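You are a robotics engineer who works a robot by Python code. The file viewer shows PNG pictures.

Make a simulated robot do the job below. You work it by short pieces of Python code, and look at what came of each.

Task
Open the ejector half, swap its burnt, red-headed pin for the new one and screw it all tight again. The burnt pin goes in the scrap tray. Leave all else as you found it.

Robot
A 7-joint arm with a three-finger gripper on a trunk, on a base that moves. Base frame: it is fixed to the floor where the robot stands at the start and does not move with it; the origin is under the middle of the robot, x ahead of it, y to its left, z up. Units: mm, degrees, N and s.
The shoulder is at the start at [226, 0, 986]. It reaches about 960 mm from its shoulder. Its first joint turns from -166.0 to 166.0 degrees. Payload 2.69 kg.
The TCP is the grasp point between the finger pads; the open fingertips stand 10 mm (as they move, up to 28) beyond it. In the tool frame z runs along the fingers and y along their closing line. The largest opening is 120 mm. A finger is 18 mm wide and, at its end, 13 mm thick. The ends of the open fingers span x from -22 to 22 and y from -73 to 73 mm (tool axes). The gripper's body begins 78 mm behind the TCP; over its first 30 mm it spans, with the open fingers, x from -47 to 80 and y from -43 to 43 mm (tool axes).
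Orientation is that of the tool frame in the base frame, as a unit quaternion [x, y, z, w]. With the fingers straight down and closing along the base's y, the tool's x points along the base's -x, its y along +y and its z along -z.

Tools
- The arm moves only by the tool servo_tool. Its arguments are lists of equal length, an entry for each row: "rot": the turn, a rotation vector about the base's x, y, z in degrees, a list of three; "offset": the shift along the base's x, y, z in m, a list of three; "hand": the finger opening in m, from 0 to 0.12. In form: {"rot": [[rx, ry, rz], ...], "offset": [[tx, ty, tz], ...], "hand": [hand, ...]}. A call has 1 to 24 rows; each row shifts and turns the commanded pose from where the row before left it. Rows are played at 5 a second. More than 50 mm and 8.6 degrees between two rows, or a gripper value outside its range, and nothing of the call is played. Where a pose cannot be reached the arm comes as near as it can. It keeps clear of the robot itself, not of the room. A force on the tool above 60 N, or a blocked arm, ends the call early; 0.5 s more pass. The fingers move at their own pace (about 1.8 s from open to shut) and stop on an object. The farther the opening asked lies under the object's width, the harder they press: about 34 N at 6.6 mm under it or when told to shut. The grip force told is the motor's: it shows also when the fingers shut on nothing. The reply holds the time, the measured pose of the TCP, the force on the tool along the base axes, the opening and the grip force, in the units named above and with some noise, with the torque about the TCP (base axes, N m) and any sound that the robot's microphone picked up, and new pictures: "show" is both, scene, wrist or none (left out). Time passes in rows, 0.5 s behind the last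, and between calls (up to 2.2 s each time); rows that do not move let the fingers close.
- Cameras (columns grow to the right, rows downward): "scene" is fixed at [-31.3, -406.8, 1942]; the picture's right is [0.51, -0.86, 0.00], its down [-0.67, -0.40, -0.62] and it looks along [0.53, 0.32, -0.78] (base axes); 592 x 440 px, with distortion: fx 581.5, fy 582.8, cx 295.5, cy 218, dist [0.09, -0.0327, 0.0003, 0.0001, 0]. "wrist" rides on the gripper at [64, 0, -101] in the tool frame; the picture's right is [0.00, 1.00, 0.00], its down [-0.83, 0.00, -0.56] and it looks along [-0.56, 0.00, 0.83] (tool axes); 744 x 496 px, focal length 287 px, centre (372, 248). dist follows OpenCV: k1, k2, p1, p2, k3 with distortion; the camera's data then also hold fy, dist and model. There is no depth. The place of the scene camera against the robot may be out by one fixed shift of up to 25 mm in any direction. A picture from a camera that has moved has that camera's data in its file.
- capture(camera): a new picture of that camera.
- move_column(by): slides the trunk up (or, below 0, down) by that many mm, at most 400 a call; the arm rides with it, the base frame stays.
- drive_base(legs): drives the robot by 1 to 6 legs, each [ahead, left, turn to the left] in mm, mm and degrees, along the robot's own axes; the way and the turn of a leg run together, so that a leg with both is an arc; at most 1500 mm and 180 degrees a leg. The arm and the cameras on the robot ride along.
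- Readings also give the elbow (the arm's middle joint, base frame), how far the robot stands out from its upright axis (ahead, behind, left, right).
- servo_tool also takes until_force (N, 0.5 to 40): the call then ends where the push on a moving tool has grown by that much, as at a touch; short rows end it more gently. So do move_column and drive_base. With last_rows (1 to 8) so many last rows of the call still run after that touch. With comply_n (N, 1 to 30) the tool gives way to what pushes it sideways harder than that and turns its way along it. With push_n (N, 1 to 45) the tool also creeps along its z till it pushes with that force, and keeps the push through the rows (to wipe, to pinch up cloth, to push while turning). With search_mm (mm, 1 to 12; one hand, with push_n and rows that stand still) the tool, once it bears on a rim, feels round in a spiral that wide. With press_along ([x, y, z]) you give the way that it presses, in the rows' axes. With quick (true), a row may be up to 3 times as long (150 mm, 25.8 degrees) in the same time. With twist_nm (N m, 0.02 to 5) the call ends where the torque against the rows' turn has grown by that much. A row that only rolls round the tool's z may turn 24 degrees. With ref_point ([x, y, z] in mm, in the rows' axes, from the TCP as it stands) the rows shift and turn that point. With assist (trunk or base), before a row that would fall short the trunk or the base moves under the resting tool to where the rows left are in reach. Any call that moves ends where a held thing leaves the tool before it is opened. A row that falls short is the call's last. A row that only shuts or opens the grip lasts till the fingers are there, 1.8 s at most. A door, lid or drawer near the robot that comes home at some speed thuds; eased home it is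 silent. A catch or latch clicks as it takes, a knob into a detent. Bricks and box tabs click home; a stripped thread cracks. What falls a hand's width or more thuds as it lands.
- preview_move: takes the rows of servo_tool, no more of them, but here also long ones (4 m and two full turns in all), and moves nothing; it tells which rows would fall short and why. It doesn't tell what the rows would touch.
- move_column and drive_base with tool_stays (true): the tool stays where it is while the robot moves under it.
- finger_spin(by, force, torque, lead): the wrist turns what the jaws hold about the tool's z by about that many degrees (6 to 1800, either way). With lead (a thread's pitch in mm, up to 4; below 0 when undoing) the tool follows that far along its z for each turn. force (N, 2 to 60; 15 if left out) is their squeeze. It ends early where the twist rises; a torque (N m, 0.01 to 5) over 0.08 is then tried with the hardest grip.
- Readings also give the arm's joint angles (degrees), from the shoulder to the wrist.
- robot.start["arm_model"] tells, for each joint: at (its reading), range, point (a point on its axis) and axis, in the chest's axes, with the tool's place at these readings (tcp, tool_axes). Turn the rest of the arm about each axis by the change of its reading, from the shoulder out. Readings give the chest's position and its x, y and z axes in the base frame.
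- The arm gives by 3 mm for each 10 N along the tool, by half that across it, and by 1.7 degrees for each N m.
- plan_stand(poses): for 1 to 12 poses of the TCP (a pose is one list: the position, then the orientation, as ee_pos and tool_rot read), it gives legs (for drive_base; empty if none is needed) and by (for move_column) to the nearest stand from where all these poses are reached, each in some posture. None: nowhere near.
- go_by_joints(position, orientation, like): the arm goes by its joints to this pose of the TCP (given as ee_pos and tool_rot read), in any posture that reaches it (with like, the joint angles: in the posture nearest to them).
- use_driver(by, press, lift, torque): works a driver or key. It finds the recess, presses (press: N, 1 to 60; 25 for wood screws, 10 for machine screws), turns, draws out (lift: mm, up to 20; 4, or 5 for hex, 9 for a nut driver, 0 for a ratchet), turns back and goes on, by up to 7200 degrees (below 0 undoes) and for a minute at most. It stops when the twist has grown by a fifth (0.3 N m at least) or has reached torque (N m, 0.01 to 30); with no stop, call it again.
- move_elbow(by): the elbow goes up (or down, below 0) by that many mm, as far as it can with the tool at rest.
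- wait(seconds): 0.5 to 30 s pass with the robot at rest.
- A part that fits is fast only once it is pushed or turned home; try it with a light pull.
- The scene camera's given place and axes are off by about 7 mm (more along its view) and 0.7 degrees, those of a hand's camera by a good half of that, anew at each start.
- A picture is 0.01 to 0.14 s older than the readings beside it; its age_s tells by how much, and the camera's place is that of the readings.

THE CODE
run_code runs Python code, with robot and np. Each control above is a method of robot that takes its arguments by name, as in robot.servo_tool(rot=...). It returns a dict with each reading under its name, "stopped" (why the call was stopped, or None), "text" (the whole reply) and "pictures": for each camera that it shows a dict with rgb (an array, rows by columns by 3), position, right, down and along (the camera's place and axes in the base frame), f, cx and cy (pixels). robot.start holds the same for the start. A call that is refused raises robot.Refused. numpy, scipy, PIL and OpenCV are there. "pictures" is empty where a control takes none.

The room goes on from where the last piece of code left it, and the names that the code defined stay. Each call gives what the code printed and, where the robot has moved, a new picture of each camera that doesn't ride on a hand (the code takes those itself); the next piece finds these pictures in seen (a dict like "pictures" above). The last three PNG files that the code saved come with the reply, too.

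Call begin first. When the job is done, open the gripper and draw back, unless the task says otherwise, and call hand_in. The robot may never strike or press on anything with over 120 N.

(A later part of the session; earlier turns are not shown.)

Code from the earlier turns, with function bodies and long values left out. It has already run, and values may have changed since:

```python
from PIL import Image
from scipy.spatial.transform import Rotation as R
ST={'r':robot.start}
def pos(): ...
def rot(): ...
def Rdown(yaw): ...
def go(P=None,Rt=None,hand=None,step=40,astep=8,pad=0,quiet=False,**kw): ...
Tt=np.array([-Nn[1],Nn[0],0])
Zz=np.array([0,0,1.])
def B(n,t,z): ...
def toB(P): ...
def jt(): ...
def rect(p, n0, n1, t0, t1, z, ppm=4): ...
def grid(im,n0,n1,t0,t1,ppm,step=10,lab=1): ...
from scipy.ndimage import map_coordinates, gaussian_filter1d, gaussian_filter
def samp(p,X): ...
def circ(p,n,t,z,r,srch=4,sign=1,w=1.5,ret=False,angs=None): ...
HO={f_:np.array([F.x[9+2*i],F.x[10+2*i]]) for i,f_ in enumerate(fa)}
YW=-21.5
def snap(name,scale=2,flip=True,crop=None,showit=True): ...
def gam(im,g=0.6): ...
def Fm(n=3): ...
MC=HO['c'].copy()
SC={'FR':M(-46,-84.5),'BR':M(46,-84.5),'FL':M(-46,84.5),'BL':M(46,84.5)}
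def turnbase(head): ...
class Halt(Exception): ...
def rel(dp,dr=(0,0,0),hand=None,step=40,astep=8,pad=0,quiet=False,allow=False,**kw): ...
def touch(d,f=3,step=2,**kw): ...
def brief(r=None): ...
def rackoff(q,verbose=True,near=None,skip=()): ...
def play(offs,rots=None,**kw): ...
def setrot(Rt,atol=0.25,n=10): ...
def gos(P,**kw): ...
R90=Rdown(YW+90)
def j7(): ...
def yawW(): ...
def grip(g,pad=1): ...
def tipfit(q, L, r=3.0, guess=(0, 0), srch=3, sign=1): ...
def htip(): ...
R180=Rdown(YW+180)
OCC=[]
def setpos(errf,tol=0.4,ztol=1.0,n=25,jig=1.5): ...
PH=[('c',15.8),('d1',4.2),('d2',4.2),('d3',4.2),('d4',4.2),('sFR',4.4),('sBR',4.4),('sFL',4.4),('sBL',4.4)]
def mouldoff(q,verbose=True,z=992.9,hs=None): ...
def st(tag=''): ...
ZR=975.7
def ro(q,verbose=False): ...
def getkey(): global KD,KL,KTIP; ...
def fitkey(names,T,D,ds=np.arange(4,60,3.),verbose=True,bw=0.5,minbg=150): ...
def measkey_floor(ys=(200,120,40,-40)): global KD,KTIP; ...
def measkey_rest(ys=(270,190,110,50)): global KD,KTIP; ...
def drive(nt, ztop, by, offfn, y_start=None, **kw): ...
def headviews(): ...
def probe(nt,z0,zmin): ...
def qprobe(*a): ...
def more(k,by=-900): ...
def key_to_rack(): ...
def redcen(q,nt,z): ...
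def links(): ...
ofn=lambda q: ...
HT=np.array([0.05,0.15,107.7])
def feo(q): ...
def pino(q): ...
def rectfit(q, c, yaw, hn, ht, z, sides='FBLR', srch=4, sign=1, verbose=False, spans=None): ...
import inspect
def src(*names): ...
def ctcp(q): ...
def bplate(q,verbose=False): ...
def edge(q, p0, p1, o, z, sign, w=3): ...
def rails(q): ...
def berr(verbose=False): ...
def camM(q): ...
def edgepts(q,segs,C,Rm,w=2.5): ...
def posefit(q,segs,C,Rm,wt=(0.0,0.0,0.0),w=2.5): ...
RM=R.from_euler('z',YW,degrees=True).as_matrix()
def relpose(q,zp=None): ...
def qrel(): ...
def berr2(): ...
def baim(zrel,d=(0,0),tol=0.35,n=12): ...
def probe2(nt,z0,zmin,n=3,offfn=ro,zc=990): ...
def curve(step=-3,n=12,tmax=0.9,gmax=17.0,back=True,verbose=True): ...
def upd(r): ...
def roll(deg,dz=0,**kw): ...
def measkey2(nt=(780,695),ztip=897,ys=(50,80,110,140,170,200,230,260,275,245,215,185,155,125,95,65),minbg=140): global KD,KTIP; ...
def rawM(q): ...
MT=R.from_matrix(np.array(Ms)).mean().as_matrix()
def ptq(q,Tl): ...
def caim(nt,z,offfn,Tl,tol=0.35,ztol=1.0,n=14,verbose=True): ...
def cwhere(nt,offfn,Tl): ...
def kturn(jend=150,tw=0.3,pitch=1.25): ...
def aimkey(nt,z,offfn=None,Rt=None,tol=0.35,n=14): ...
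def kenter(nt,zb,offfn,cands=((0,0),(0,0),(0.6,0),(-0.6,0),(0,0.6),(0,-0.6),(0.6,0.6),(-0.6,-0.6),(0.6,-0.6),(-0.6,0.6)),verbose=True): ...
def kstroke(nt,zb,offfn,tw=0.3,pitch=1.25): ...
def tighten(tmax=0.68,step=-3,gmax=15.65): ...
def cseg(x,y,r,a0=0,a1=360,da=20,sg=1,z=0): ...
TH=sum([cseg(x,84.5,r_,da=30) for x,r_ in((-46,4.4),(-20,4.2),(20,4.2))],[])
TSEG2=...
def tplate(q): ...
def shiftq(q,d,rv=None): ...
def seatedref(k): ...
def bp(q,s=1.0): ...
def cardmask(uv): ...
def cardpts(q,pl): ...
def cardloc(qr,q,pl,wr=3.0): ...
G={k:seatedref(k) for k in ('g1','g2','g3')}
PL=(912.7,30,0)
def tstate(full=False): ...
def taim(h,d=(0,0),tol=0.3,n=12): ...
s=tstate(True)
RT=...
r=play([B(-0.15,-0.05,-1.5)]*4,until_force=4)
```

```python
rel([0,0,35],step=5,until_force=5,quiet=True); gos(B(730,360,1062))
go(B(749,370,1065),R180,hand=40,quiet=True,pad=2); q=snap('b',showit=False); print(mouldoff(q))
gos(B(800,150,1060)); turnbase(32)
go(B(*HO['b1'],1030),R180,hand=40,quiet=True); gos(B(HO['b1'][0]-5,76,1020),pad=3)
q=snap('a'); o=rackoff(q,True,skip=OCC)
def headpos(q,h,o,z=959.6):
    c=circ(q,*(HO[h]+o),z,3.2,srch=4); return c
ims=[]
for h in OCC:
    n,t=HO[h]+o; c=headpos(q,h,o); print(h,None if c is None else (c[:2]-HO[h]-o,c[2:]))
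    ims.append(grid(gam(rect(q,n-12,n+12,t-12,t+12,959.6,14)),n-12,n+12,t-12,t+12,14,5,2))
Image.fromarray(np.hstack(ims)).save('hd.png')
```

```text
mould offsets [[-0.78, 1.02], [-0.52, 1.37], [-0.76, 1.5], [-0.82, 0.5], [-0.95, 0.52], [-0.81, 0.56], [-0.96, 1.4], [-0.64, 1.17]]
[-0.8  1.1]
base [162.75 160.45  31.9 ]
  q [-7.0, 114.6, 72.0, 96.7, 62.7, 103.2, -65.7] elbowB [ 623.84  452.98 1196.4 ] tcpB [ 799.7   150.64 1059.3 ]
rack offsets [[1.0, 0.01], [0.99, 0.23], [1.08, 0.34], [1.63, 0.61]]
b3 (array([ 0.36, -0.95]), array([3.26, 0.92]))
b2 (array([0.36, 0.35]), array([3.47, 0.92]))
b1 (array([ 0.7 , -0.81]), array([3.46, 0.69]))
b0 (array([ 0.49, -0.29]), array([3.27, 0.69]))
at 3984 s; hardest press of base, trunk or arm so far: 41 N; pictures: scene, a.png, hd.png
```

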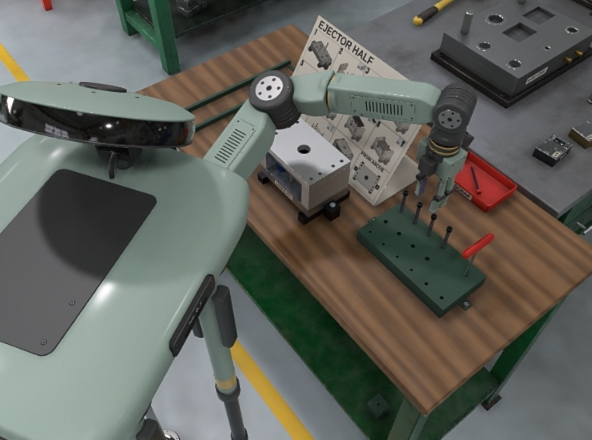

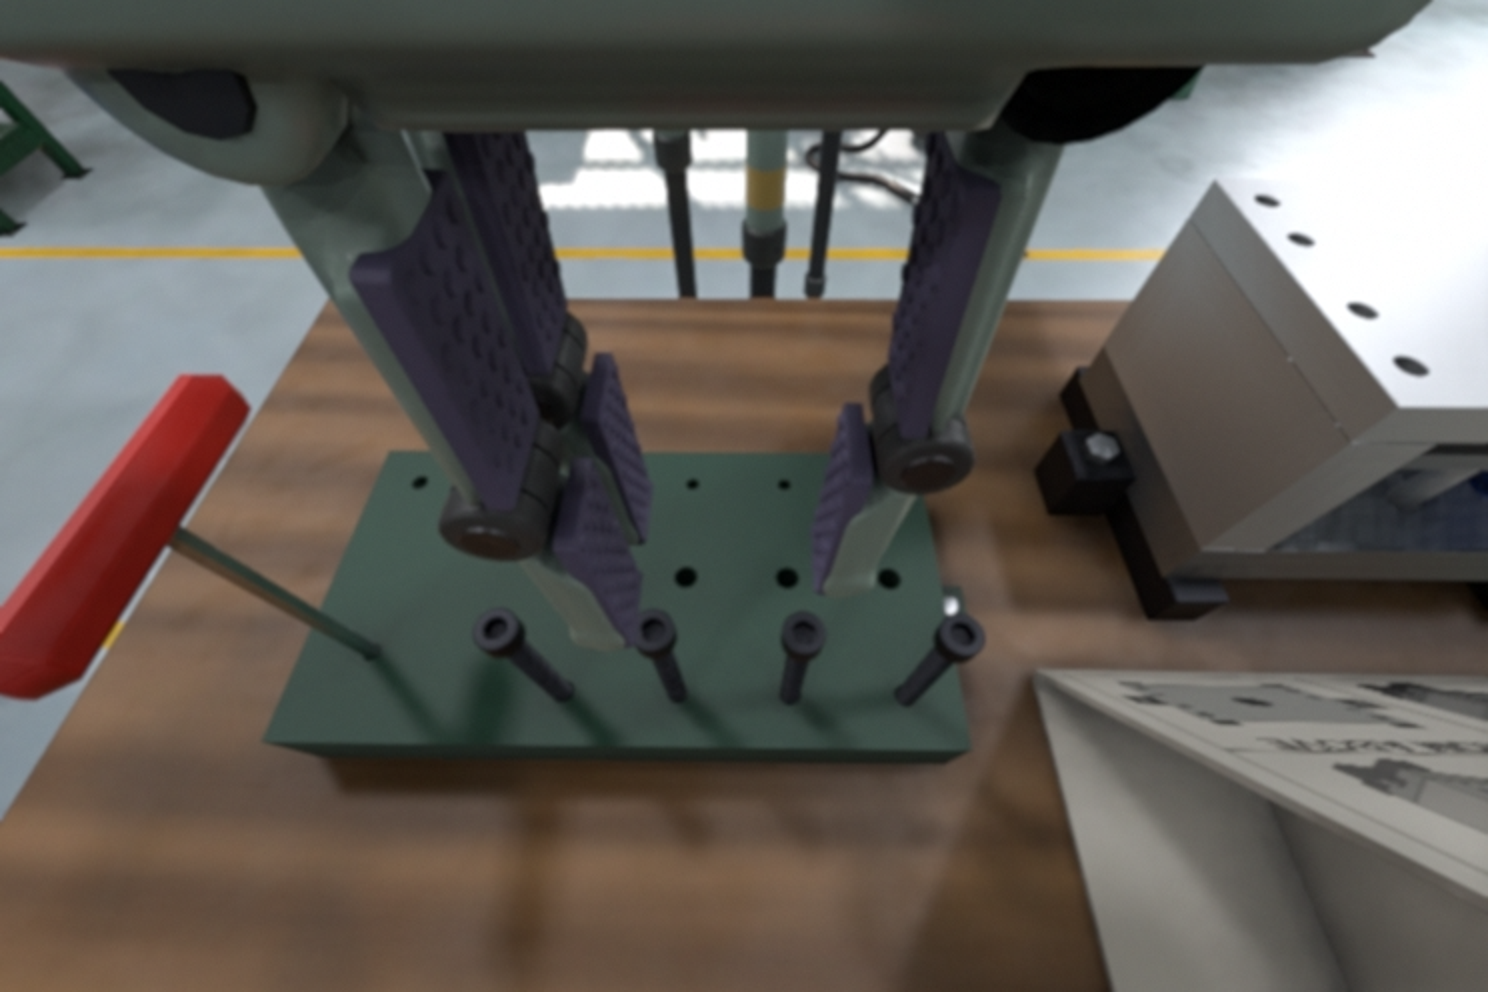

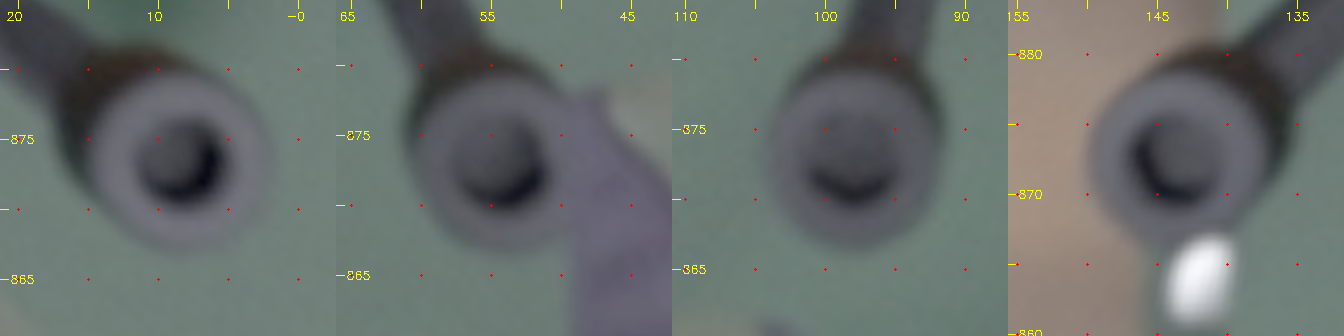

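```python
HOFF={'b3':(0.3,-0.6),'b2':(0.3,0.2),'b1':(0.4,-0.5),'b0':(0.4,-0.3)}
def rof(h): return lambda q,verbose=False: rackoff(q,False,near=HO[h],skip=OCC)
def pickscrew(h):
    nt=HO[h]+np.array(HOFF[h])
    go(B(*nt,1030),R180,hand=22,quiet=True); gos(B(*nt,995),step=15); setrot(R180,0.2)
    caim(nt,993,rof(h),[0,0,0],tol=0.6,n=6)
    r=touch([0,0,975.3-pos()[2]],3,step=4)
    if r['stopped']: brief(r); raise Halt('pick')
    caim(nt,975.3,rof(h),[0,0,0],tol=0.3,ztol=0.7,n=14)
    grip(15); grip(0,3); st('grip')
    if not 10.3<ST['r']['finger_gap']<12.5: raise Halt('gap')
    rel([0,0,40],step=4,until_force=6,quiet=True); OCC.remove(h)
    gos(B(*nt,1090),step=20); gos(B(800,150,1126),step=25)
def tipmeas(nt=(738,322)):
    global HT
    gos(B(*nt,1124),pad=1); setrot(R180,0.25)
    touch([0,0,-20],2.5,step=2); Fm(); q=snap('tmp',showit=False); L=0.5*(pos()[2]+ptq(q,[0,0,0])[2])-992.9-0.7
    rel([0,0,10],pad=2,quiet=True)
    q=snap('tipc',scale=5,crop=(310,100,450,300)); q['tcp']=ptq(q,[0,0,0]); q['trot']=R.from_matrix(rawM(q)@MT.T)
    T,T1,r_,sd,s=tipfit(q,L,r=3.2); print('tip',T,T1,r_,sd,s); HT=T
pickscrew('b3'); tipmeas(); jt()
```

```text
caim True 3 [-0.74  0.01  0.91] [-0.3   0.27]
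caim True 20 [-0.17  0.39  0.39] [ 0.78 -1.33]
grip B [872.82   7.83 974.7 ] tilt(z->n,t) [-0.13  0.09] yaw 180.3 F [ 0.06 -0.12  0.01] T [0.03 0.   0.  ] gap 11.0
t 4017.7 B [ 738.77  323.07 1110.4 ] yawW 179.9 z [ 0.1 -0.1] F [-0.59 -0.67  0.  ] T [-0.02 -0.03  0.  ] gap 11.0 gf 34.3 | stop: stopped in row 9: the force on the tool changed by as much as was aske
tip [  0.09  -0.24 116.48] [ -0.09  -0.23 116.48] 3.3419827486878333 0.0344435599950534 100.86470834963937
  q [-33.9, 113.6, 57.4, 103.4, 56.9, 112.7, -52.0] elbowB [ 509.43  555.7  1197.9 ] tcpB [ 737.03  321.51 1118.6 ]
at 4019 s; hardest press of base, trunk or arm so far: 41 N; pictures: scene, tipc.png
```

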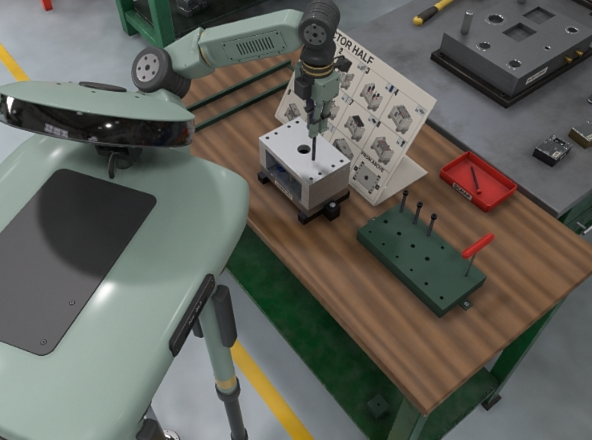

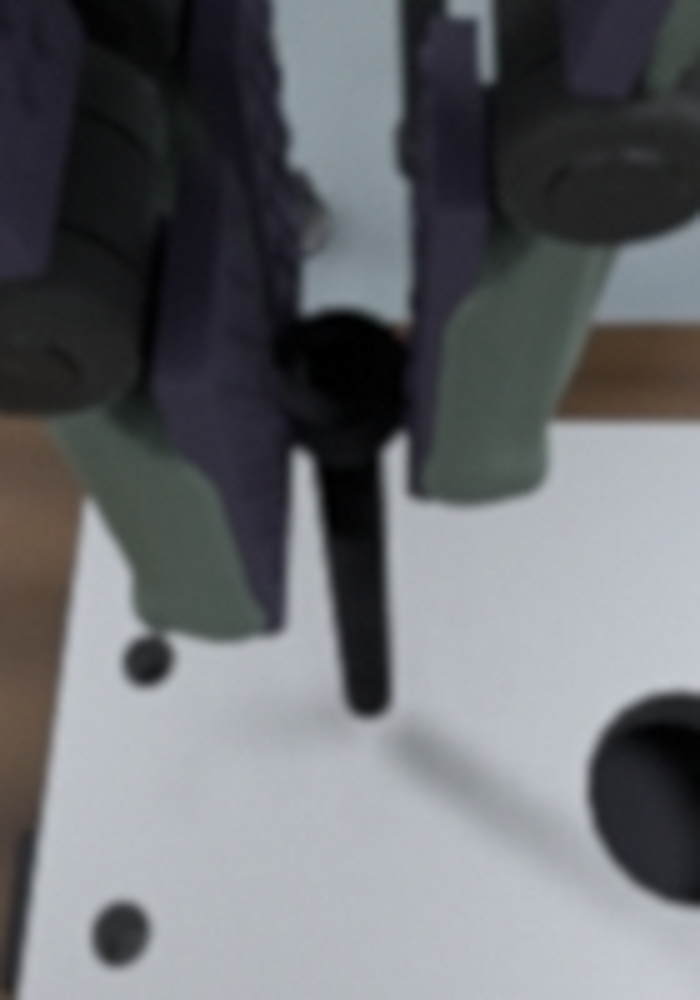

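```python
def mof(q,verbose=False):
    return mouldoff(q,False,hs=[p for p in PH if p[0] not in BUSY])
BUSY=[]
def insert(k):
    nt=np.array(SC[k]); L=HT[2]
    a=np.cross(HT/np.linalg.norm(HT),[0,0,1.]); Rt=R180*R.from_rotvec(a)
    go(B(*nt,1008+L),Rt,quiet=True); setrot(Rt,0.2)
    BUSY.append('s'+k)
    for i in range(6):
        caim(nt,996.5,mof,HT,tol=0.35)
        r=play([[0,0,-2.5]]*4,until_force=2.5); w=cwhere(nt,mof,HT); print('peck',w,toB(r['force']))
        if w[2]<989: break
        rel([0,0,3.5],quiet=True)
    else: raise Halt('no hole')
    for j in range(8):
        h=htip()[2]-898
        r=touch([0,0,-min(h,30)],3,step=3); F=toB(Fm(2)); w=cwhere(nt,mof,[0,0,20]); print('  down',toB(htip())[2],'head off',w[:2],'F',F,'stop' if r['stopped'] else '')
        if r['stopped'] and htip()[2]<905.5: return True
        if r['stopped']: return False
        if np.linalg.norm(w[:2])>0.9: rel(B(-w[0],-w[1],-1.5),quiet=True)
print(insert('FR')); q=snap('a',4,crop=(250,80,500,330))
```

```text
caim True 6 [ 0.07  0.1  -0.46] [-1.4   1.06]
peck [  0.12   1.03 987.11] [-0.43 -0.28 -0.3 ]
  down 956.0222517472041 head off [-1.03  0.71] F [ 0.15 -0.34 -0.4 ] 
  down 925.0222517472041 head off [ 0.51 -0.02] F [ 0.13 -0.08 -0.28] 
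t 4034.5 B [ 703.35  286.33 1019.4 ] yawW 179.9 z [0. 0.] F [-0.08  1.26  0.4 ] T [ 0.03  0.01 -0.02] gap 11.0 gf 34.0 | stop: stopped in row 10: the force on the tool changed by as much as was ask
  down 902.9219677190192 head off [0.19 1.19] F [ 0.01  0.29 -0.01] stop
True
at 4035 s; hardest press of base, trunk or arm so far: 41 N; pictures: scene, a.png
```

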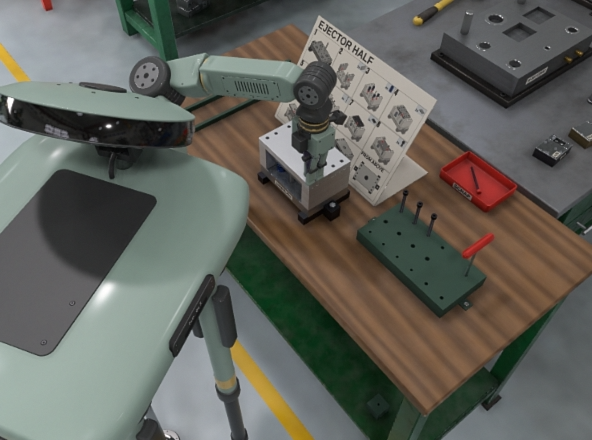

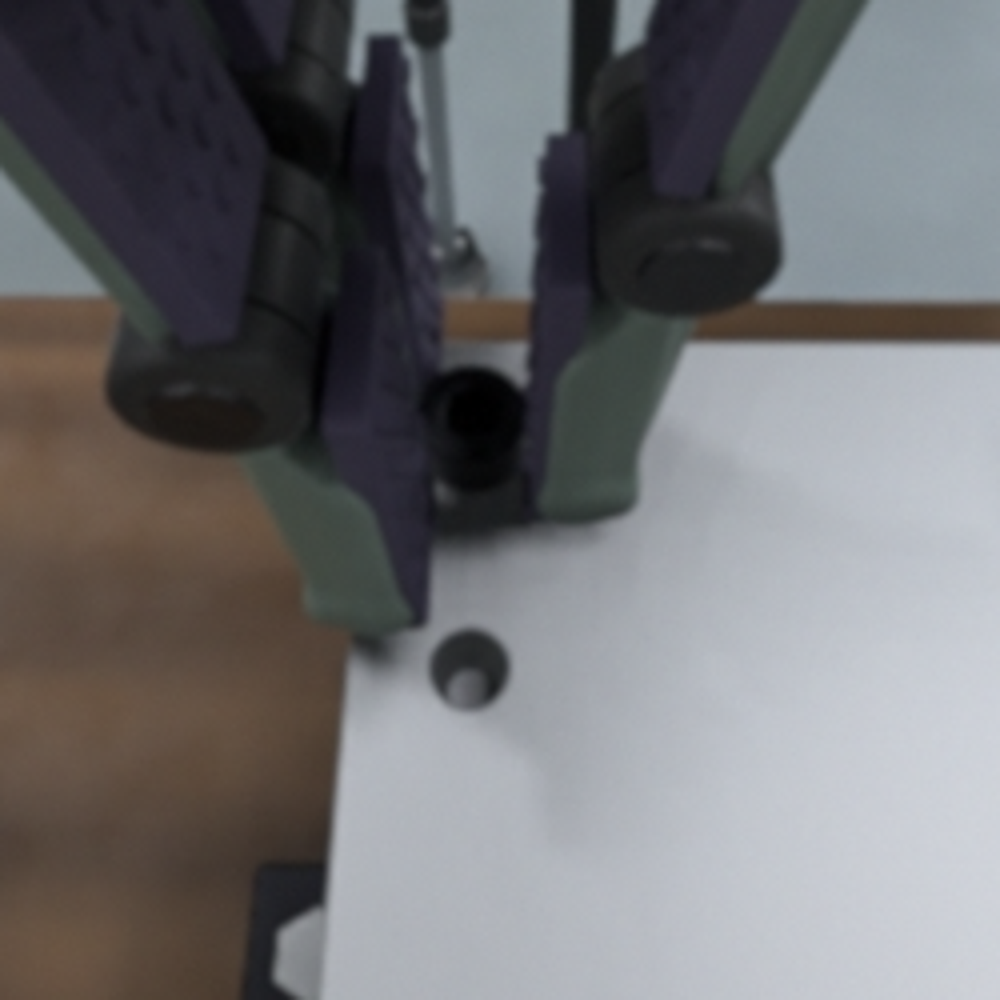

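```python
def screwin(k,maxs=9,z0=1021.3,sq=7,sw=145,first=True):
    nt=np.array(SC[k]); tot=0
    for s in range(maxs):
        grip(20)
        if pos()[2]<z0-0.5: rel([0,0,z0+0.5-pos()[2]],quiet=True)
        roll(j7()+sw); setrot(Rdown(YW+yawW()),0.3,5)
        caim(nt,z0-20,mof,[0,0,20],tol=0.4,ztol=0.7,n=10,verbose=False)
        grip(sq,2); F0=toB(Fm(2)); g0=ST['r']['finger_gap']
        if g0<10.3: raise Halt('no head')
        y0=j7(); r=roll(-2*sw,dz=-1.2,twist_nm=0.1); tot+=j7()-y0
        print('stroke',s,'tot %.0f'%tot,'z %.1f'%pos()[2],'F0',F0,'F1',toB(r['force']),'T',r['ft_torque'],'gap',r['finger_gap'],(r['stopped'] or '')[:60])
        if r['stopped']: return True
    return False
print(screwin('FR',maxs=7)); jt(); q=snap('a',4,crop=(250,80,500,330))
```

```text
stroke 0 tot 284 z 1020.5 F0 [0.15 0.28 0.09] F1 [ 3.03 -0.83  0.9 ] T [-0.06, -0.03, 0.01] gap 11.1 
stroke 1 tot 569 z 1019.9 F0 [ 2.33 -0.66 -0.16] F1 [ 2.61 -1.64  2.2 ] T [-0.04, -0.03, 0.02] gap 11.2 
stroke 2 tot 855 z 1019.5 F0 [ 0.03 -0.3  -0.2 ] F1 [ 2.59 -2.41 -0.5 ] T [-0.12, -0.02, -0.02] gap 11.2 
Traceback (most recent call last):
  File "code169", line 14, in <module>
    print(screwin('FR',maxs=7)); jt(); q=snap('a',4,crop=(250,80,500,330))
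          ~~~~~~~^^^^^^^^^^^^^
  File "code169", line 9, in screwin
    if g0<10.3: raise Halt('no head')
                ^^^^^^^^^^^^^^^^^^^^^
Halt: no head
at 4080 s; hardest press of base, trunk or arm so far: 41 N; pictures: scene
```

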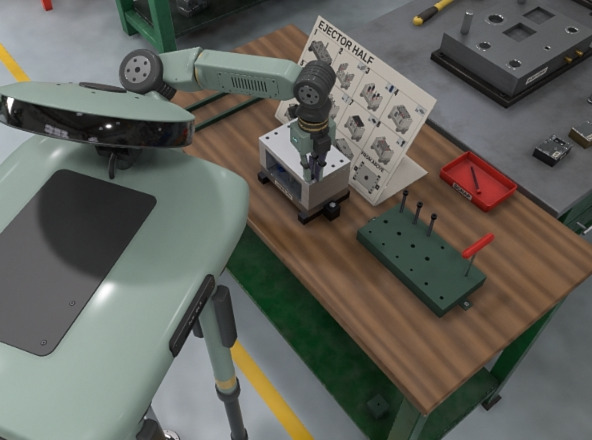

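```python
brief(); jt(); q=snap('a',4,crop=(250,80,500,330)); print(cwhere(SC['FR'],mof,[0,0,20]))
```

```text
t 4080.2 B [ 703.67  286.35 1023.6 ] yawW 262.7 z [ 0.3 -0. ] F [-0.33 -1.32  1.1 ] T [-0.03 -0.    0.  ] gap 9.4 gf 17.8 | stop: 
   | mean force: [0.14, -0.23, 0.85]
  q [-38.9, 113.6, 64.8, 121.3, 56.9, 97.0, -141.2] elbowB [ 492.52  569.79 1193.1 ] tcpB [ 703.67  286.35 1023.6 ]
[  -0.02    0.02 1002.21]
at 4080 s; hardest press of base, trunk or arm so far: 41 N; pictures: a.png
```

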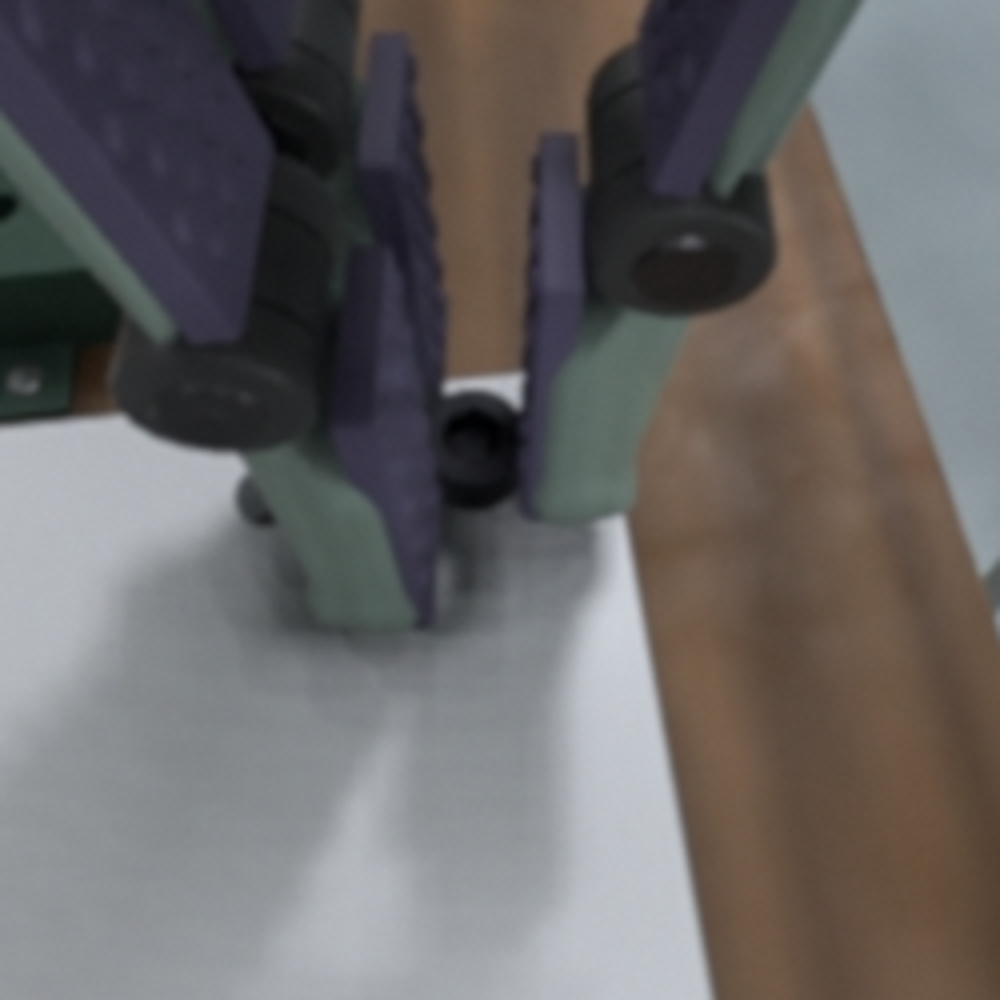

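```python
def headz(k,q=None):
    q=q or snap('tmp',showit=False); o=mof(q); nt=np.array(SC[k])+o
    d=B(*nt,0)-q['position']*[1,1,0]; d/=np.linalg.norm(d); zs=np.arange(998,1010,0.05)
    # far rim of the head's top against the bright plate
    v=samp(q,B(*nt,0)+d*6.1+zs[:,None]*Zz); g=gaussian_filter1d(v,5,order=1); 
    z2=np.arange(988,1002,0.05); v2=samp(q,B(*nt,0)-d*6.1+z2[:,None]*Zz); g2=gaussian_filter1d(v2,5,order=1)
    return round(zs[g.argmax()],1),round(z2[g2.argmin()],1)
grip(20); print(headz('FR'), 'first', )
print(screwin('FR',maxs=4,z0=1020.3)); print(headz('FR')); jt(); q=snap('a',4,crop=(250,80,500,330))
```

```text
(np.float64(1002.1), np.float64(994.8)) first
stroke 0 tot 286 z 1020.7 F0 [ 0.06 -0.19  0.12] F1 [ 5.6  -3.45  2.2 ] T [-0.1, -0.11, 0.0] gap 10.0 
stroke 1 tot 573 z 1021.0 F0 [-0.24 -0.17 -0.03] F1 [ 0.42 -4.25  3.  ] T [-0.03, 0.01, 0.02] gap 11.4 
stroke 2 tot 611 z 1020.4 F0 [2.13 2.15 0.1 ] F1 [-0.13  0.06  0.1 ] T [0.0, 0.01, -0.01] gap 9.6 stopped in row 4: the torque grew by the amount asked; the c
True
(np.float64(998.6), np.float64(991.3))
  q [-35.4, 107.3, 62.3, 121.1, 60.3, 103.2, -102.6] elbowB [ 511.23  575.52 1159.1 ] tcpB [ 702.44  286.18 1020.4 ]
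at 4116 s; hardest press of base, trunk or arm so far: 41 N; pictures: scene, a.png
```

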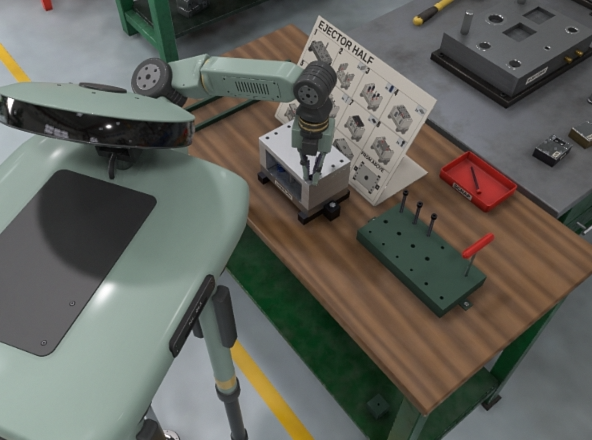

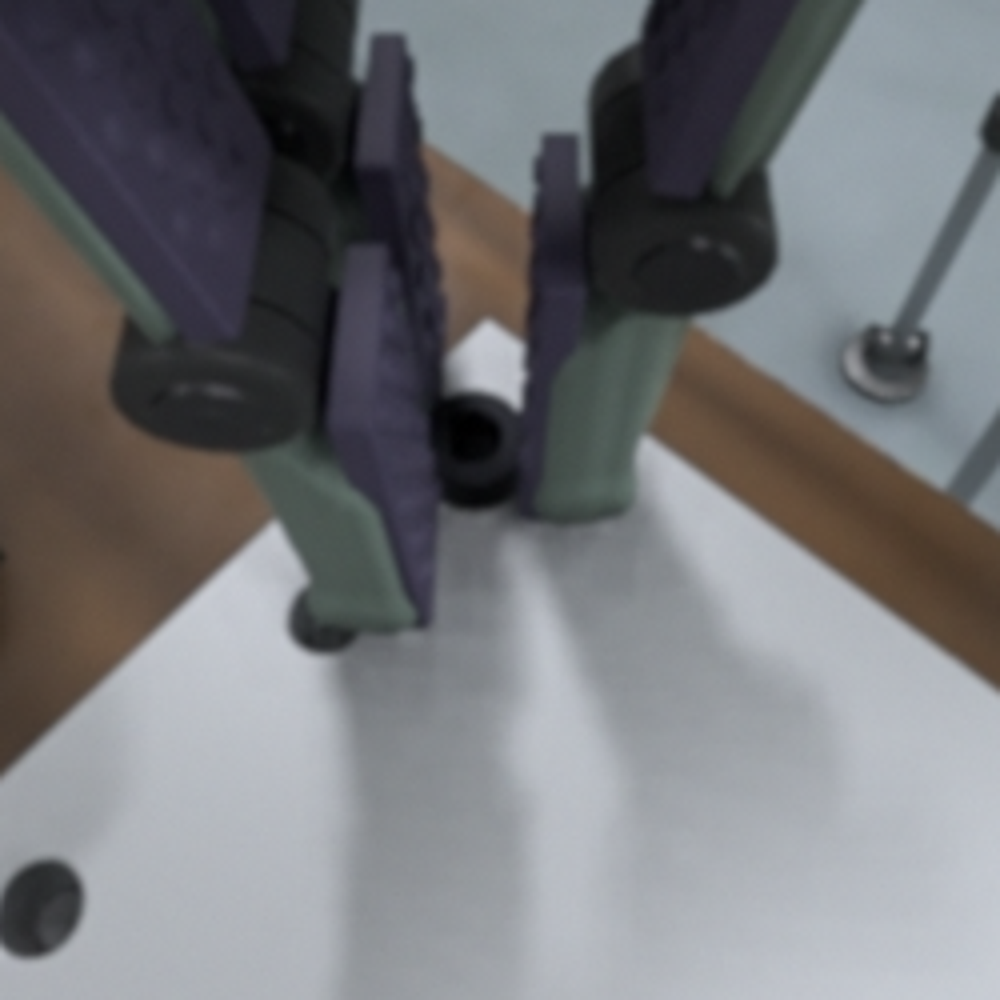

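```python
def screwin(k,maxs=7,sq=7,sw=145):
    nt=np.array(SC[k]); tot=0
    for s in range(maxs):
        z0=(1021.2,1020.8,1020.4,1020.1,1020.0,1020.0,1020.0)[s]
        for tr in range(3):
            grip(20)
            if pos()[2]<z0-0.5: rel([0,0,z0+0.5-pos()[2]],quiet=True)
            roll(j7()+sw) if abs(j7()+sw)>5 else None
            setrot(Rdown(YW+yawW()),0.3,5)
            caim(nt,z0-20-0.4*tr,mof,[0,0,20],tol=0.4,ztol=0.6,n=10,verbose=False); hz=headz(k)
            grip(sq,2); F0=toB(Fm(2)); g0=ST['r']['finger_gap']
            if g0>10.3: break
        else: raise Halt('no head')
        y0=j7(); r=roll(-2*sw,dz=-1.1,twist_nm=0.1); tot+=j7()-y0
        print('stroke',s,'head',np.array(hz),'tot %.0f'%tot,'z %.1f'%pos()[2],'F0',F0,'F1',toB(r['force']),'Tz',r['ft_torque'][2],'gap',r['finger_gap'],(r['stopped'] or '')[:50])
        if r['stopped']: return True
    return False
def leave(k):
    grip(15); grip(22); print('head',np.array(headz(k)))
    rel([0,0,25],step=8,until_force=6,quiet=True); roll(180-yawW()%360 if j7()<60 else 180-(yawW()+60)%360+60); gos(B(*toB(pos())[:2],1062))
leave('FR'); print(yawW()%360,j7())
gos(B(800,150,1060)); pickscrew('b2'); tipmeas()
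print(insert('BR'))
```

```text
head [998.6 991.1]
180.18325617792897 -62.1
caim True 1 [-0.48 -0.25 -0.33] [ 0.19 -0.05]
caim True 5 [ 0.05 -0.26  0.  ] [1.49 0.76]
grip B [873.05  53.44 975.8 ] tilt(z->n,t) [0.07 0.25] yaw 180.2 F [0.3  0.02 0.08] T [0.01 0.01 0.  ] gap 11.1
t 4144.9 B [ 739.06  320.49 1109.7 ] yawW 179.9 z [0. 0.] F [-0.19  0.46  0.9 ] T [ 0.   -0.01 -0.01] gap 11.1 gf 33.7 | stop: stopped in row 9: the force on the tool changed by as much as was aske
tip [ -0.7    0.54 115.91] [ -0.86   0.55 115.91] 3.3289383317113512 0.05370848123492206 101.96120328490723
caim True 2 [-0.23  0.16 -0.35] [-1.79  1.81]
peck [  0.58   0.89 985.55] [ 0.26 -0.11 -0.2 ]
  down 956.1839556256979 head off [ 1.11 -0.47] F [ 0.06  0.08 -0.56] 
  down 923.3839556256979 head off [-1.98  2.17] F [-0.15 -0.08  0.15] 
t 4159.4 B [ 797.58  286.43 1019.7 ] yawW 180.2 z [0.4 0.5] F [-0.65  4.81 -0.6 ] T [0.06 0.04 0.02] gap 11.1 gf 33.7 | stop: stopped in row 8: the force on the tool changed by as much as was aske
  down 903.784639435334 head off [1.02 0.63] F [-2.22  4.58 -1.4 ] stop
True
at 4160 s; hardest press of base, trunk or arm so far: 41 N; pictures: scene, tipc.png
```

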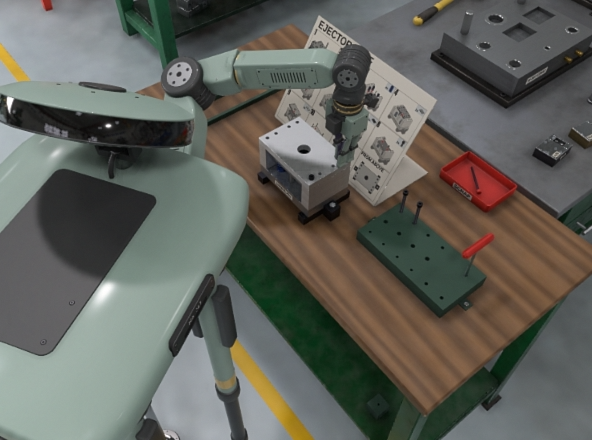

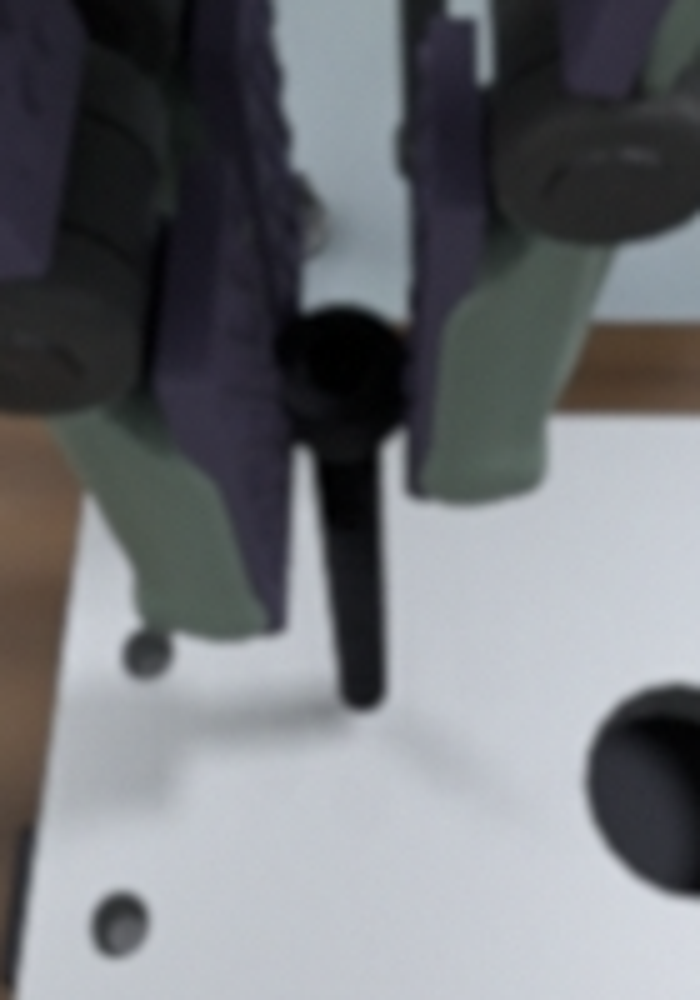

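```python
grip(15); grip(20); st(); q=snap('a',4,crop=(250,80,500,330)); print(mouldoff(q,True,hs=[p for p in PH if p[0] not in BUSY]),headz('BR'))
print(screwin('BR',maxs=2)); jt()
```

```text
B [ 797.87  286.23 1019.7 ] tilt(z->n,t) [0.36 0.54] yaw 180.1 F [-0.11 -0.06 -0.34] T [-0.    0.02 -0.01] gap 20.3
mould offsets [[-0.56, -0.97], [-0.73, -0.9], [-0.91, -0.95], [-0.36, -1.17], [-0.33, -1.2], [-0.81, -1.17]]
[-0.65 -1.07] (np.float64(1004.1), np.float64(988.7))
stroke 0 head [1001.   996.4] tot 287 z 1020.0 F0 [-0.66 -0.03  0.23] F1 [0.18 0.61 2.5 ] Tz 0.06 gap 11.1 
stroke 1 head [999.6 995.8] tot 573 z 1019.1 F0 [-0.86 -0.5  -1.99] F1 [ 2.31 -1.44 -0.4 ] Tz 0.04 gap 11.3 
False
  q [-25.2, 106.2, 69.0, 105.0, 68.2, 104.8, 144.7] elbowB [ 566.58  545.57 1148.  ] tcpB [ 795.63  284.57 1019.1 ]
at 4194 s; hardest press of base, trunk or arm so far: 41 N; pictures: scene, a.png
```

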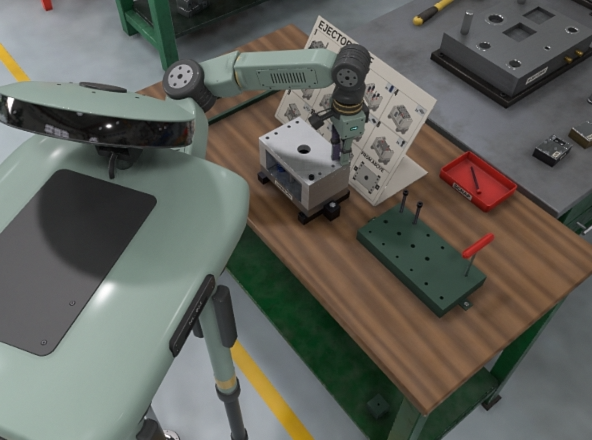

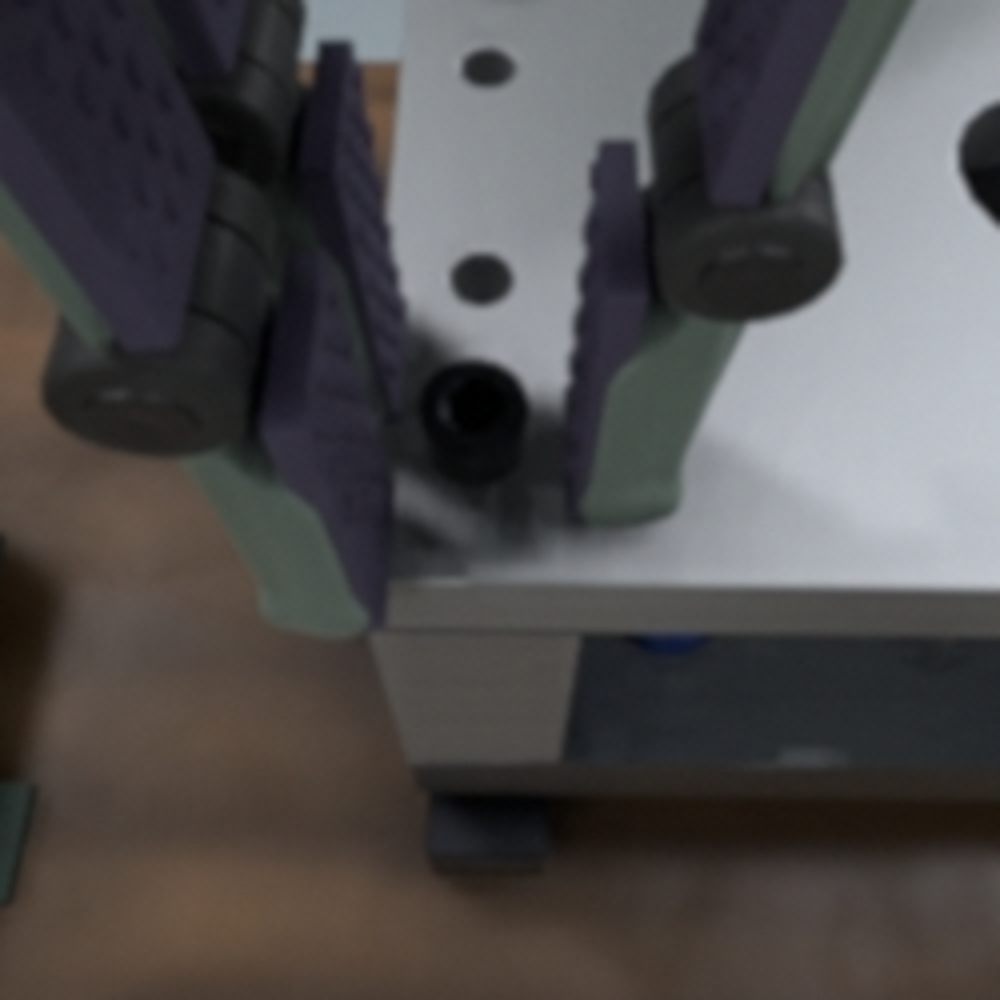

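```python
_src=inspect.getsource(screwin).replace('def screwin(k,maxs=7,sq=7,sw=145)','def screwin(k,maxs=7,sq=7,sw=145,s0=0)').replace('for s in range(maxs)','for s in range(s0,maxs)')
exec(_src)
ok=screwin('BR',s0=2); print(ok); q=snap('a',4,crop=(250,80,500,330))
```

```text
stroke 2 head [1002.5  995.3] tot 287 z 1020.1 F0 [-0.04 -0.38  0.19] F1 [ 1.35 -4.41  2.4 ] Tz 0.03 gap 11.5 
stroke 3 head [1002.  994.] tot 574 z 1018.9 F0 [-0.2   0.42  0.25] F1 [ 1.9  -2.04  2.4 ] Tz 0.06 gap 11.5 
stroke 4 head [1001.3  992.9] tot 860 z 1020.6 F0 [-1.31  0.13  0.13] F1 [ 0.81 -2.26  2.8 ] Tz 0.04 gap 11.2 
stroke 5 head [1000.2  992.5] tot 888 z 1020.7 F0 [-2.54 -1.94  0.59] F1 [-0.2 -0.3  0.4] Tz -0.03 gap 9.6 stopped in row 3: the torque grew by the amount as
True
at 4241 s; hardest press of base, trunk or arm so far: 41 N; pictures: scene, a.png
```

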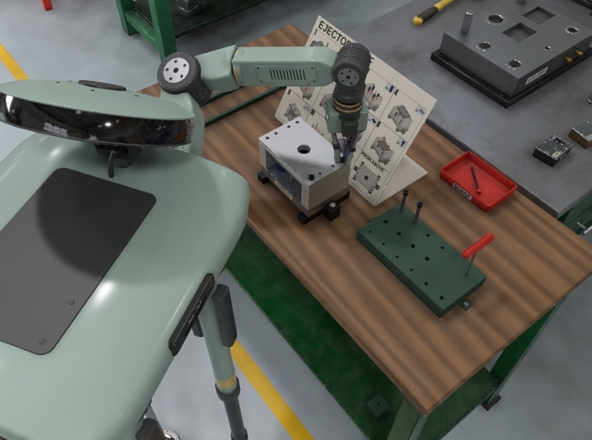

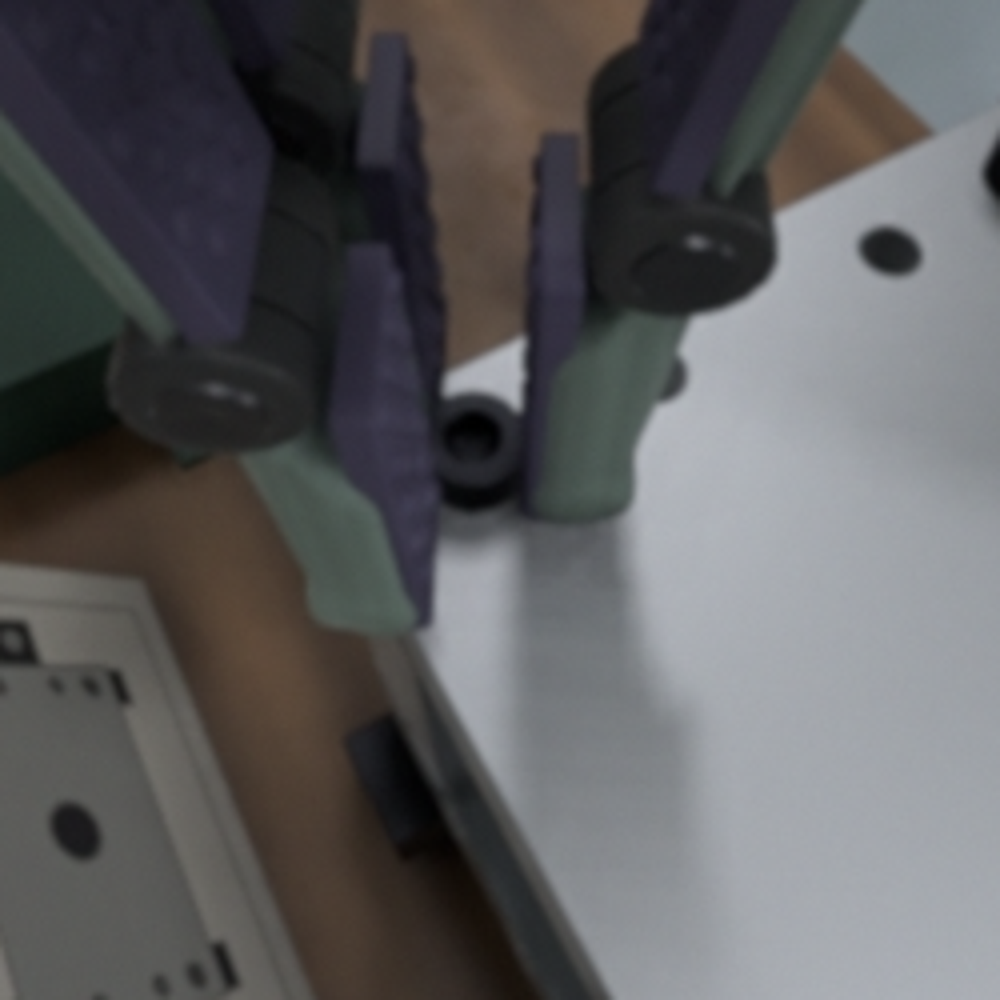

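```python
leave('BR'); gos(B(800,150,1060)); turnbase(42)
pickscrew('b1'); tipmeas()
ok=insert('BL'); print(ok); jt()
if ok:
    grip(15); grip(20); print(headz('BL')); print(screwin('BL'))
q=snap('a',4,crop=(250,80,500,330))
```

```text
head [999.6 992. ]
base [162.58 154.99  42.  ]
  q [10.0, 116.9, 77.5, 89.4, 62.6, 102.0, -63.8] elbowB [ 616.99  446.44 1208.7 ] tcpB [ 800.13  150.38 1061.3 ]
caim True 2 [0.71 0.16 0.93] [1.26 0.12]
caim True 1 [-0.07 -0.18 -0.21] [0.39 0.36]
grip B [871.86  98.04 974.6 ] tilt(z->n,t) [0.2  0.16] yaw 180.1 F [-0.06  0.07 -0.22] T [ 0.01 -0.   -0.03] gap 11.2
t 4276.6 B [ 738.05  320.84 1110.9 ] yawW 179.8 z [ 0.  -0.1] F [-0.06 -0.13 -0.5 ] T [-0.02  0.    0.01] gap 11.2 gf 34.2 | stop: stopped in row 9: the force on the tool changed by as much as was aske
tip [ -0.58   0.08 118.77] [ -0.77   0.1  118.77] 3.352451351906987 0.04437728894301467 105.08087000613864
caim True 6 [-0.17 -0.02  0.99] [0.28 1.45]
peck [ -0.09  -0.09 986.18] [-0.85 -1.64 -0.3 ]
  down 956.5319769850888 head off [1.05 0.15] F [ 0.13 -0.13 -0.39] 
  down 924.5316750103202 head off [-0.43  0.08] F [-0.04  0.34 -0.36] 
t 4296.3 B [ 795.3   455.71 1020.3 ] yawW 180.2 z [ 0.1 -0.1] F [ 0.6  -0.94 -3.4 ] T [ 0.03 -0.01  0.05] gap 11.2 gf 33.5 | stop: stopped in row 9: the force on the tool changed by as much as was aske
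  down 902.6318478596478 head off [-0.65  0.12] F [ 1.   -0.04 -1.94] stop
True
  q [-26.8, 107.5, 72.9, 96.1, 70.4, 104.1, -33.0] elbowB [ 481.23  611.61 1157.8 ] tcpB [ 794.09  456.3  1021.4 ]
(np.float64(1004.7), np.float64(989.0))
stroke 0 head [1005.9  996.3] tot 287 z 1020.7 F0 [-0.02 -0.24  0.41] F1 [ 4.59 -2.03 -1.3 ] Tz 0.03 gap 11.2 
stroke 1 head [1005.5  997.2] tot 573 z 1020.1 F0 [ 0.51 -0.25 -0.04] F1 [ 3.8  -2.46 -0.9 ] Tz 0.02 gap 11.3 
stroke 2 head [1003.8  996.4] tot 860 z 1020.0 F0 [-1.79 -2.47  0.01] F1 [0.61 0.89 2.  ] Tz -0.01 gap 11.5 
stroke 3 head [1003.3  995.6] tot 1146 z 1019.5 F0 [-0.28 -0.8   0.11] F1 [ 0.56 -4.84  0.4 ] Tz 0.01 gap 11.7 
stroke 4 head [1001.9  994.6] tot 1405 z 1019.5 F0 [-0.49 -1.1  -0.08] F1 [ 0.3  -0.74  1.3 ] Tz -0.03 gap 11.5 stopped in row 15: the torque grew by the amount a
True
at 4367 s; hardest press of base, trunk or arm so far: 41 N; pictures: scene, tipc.png, a.png
```

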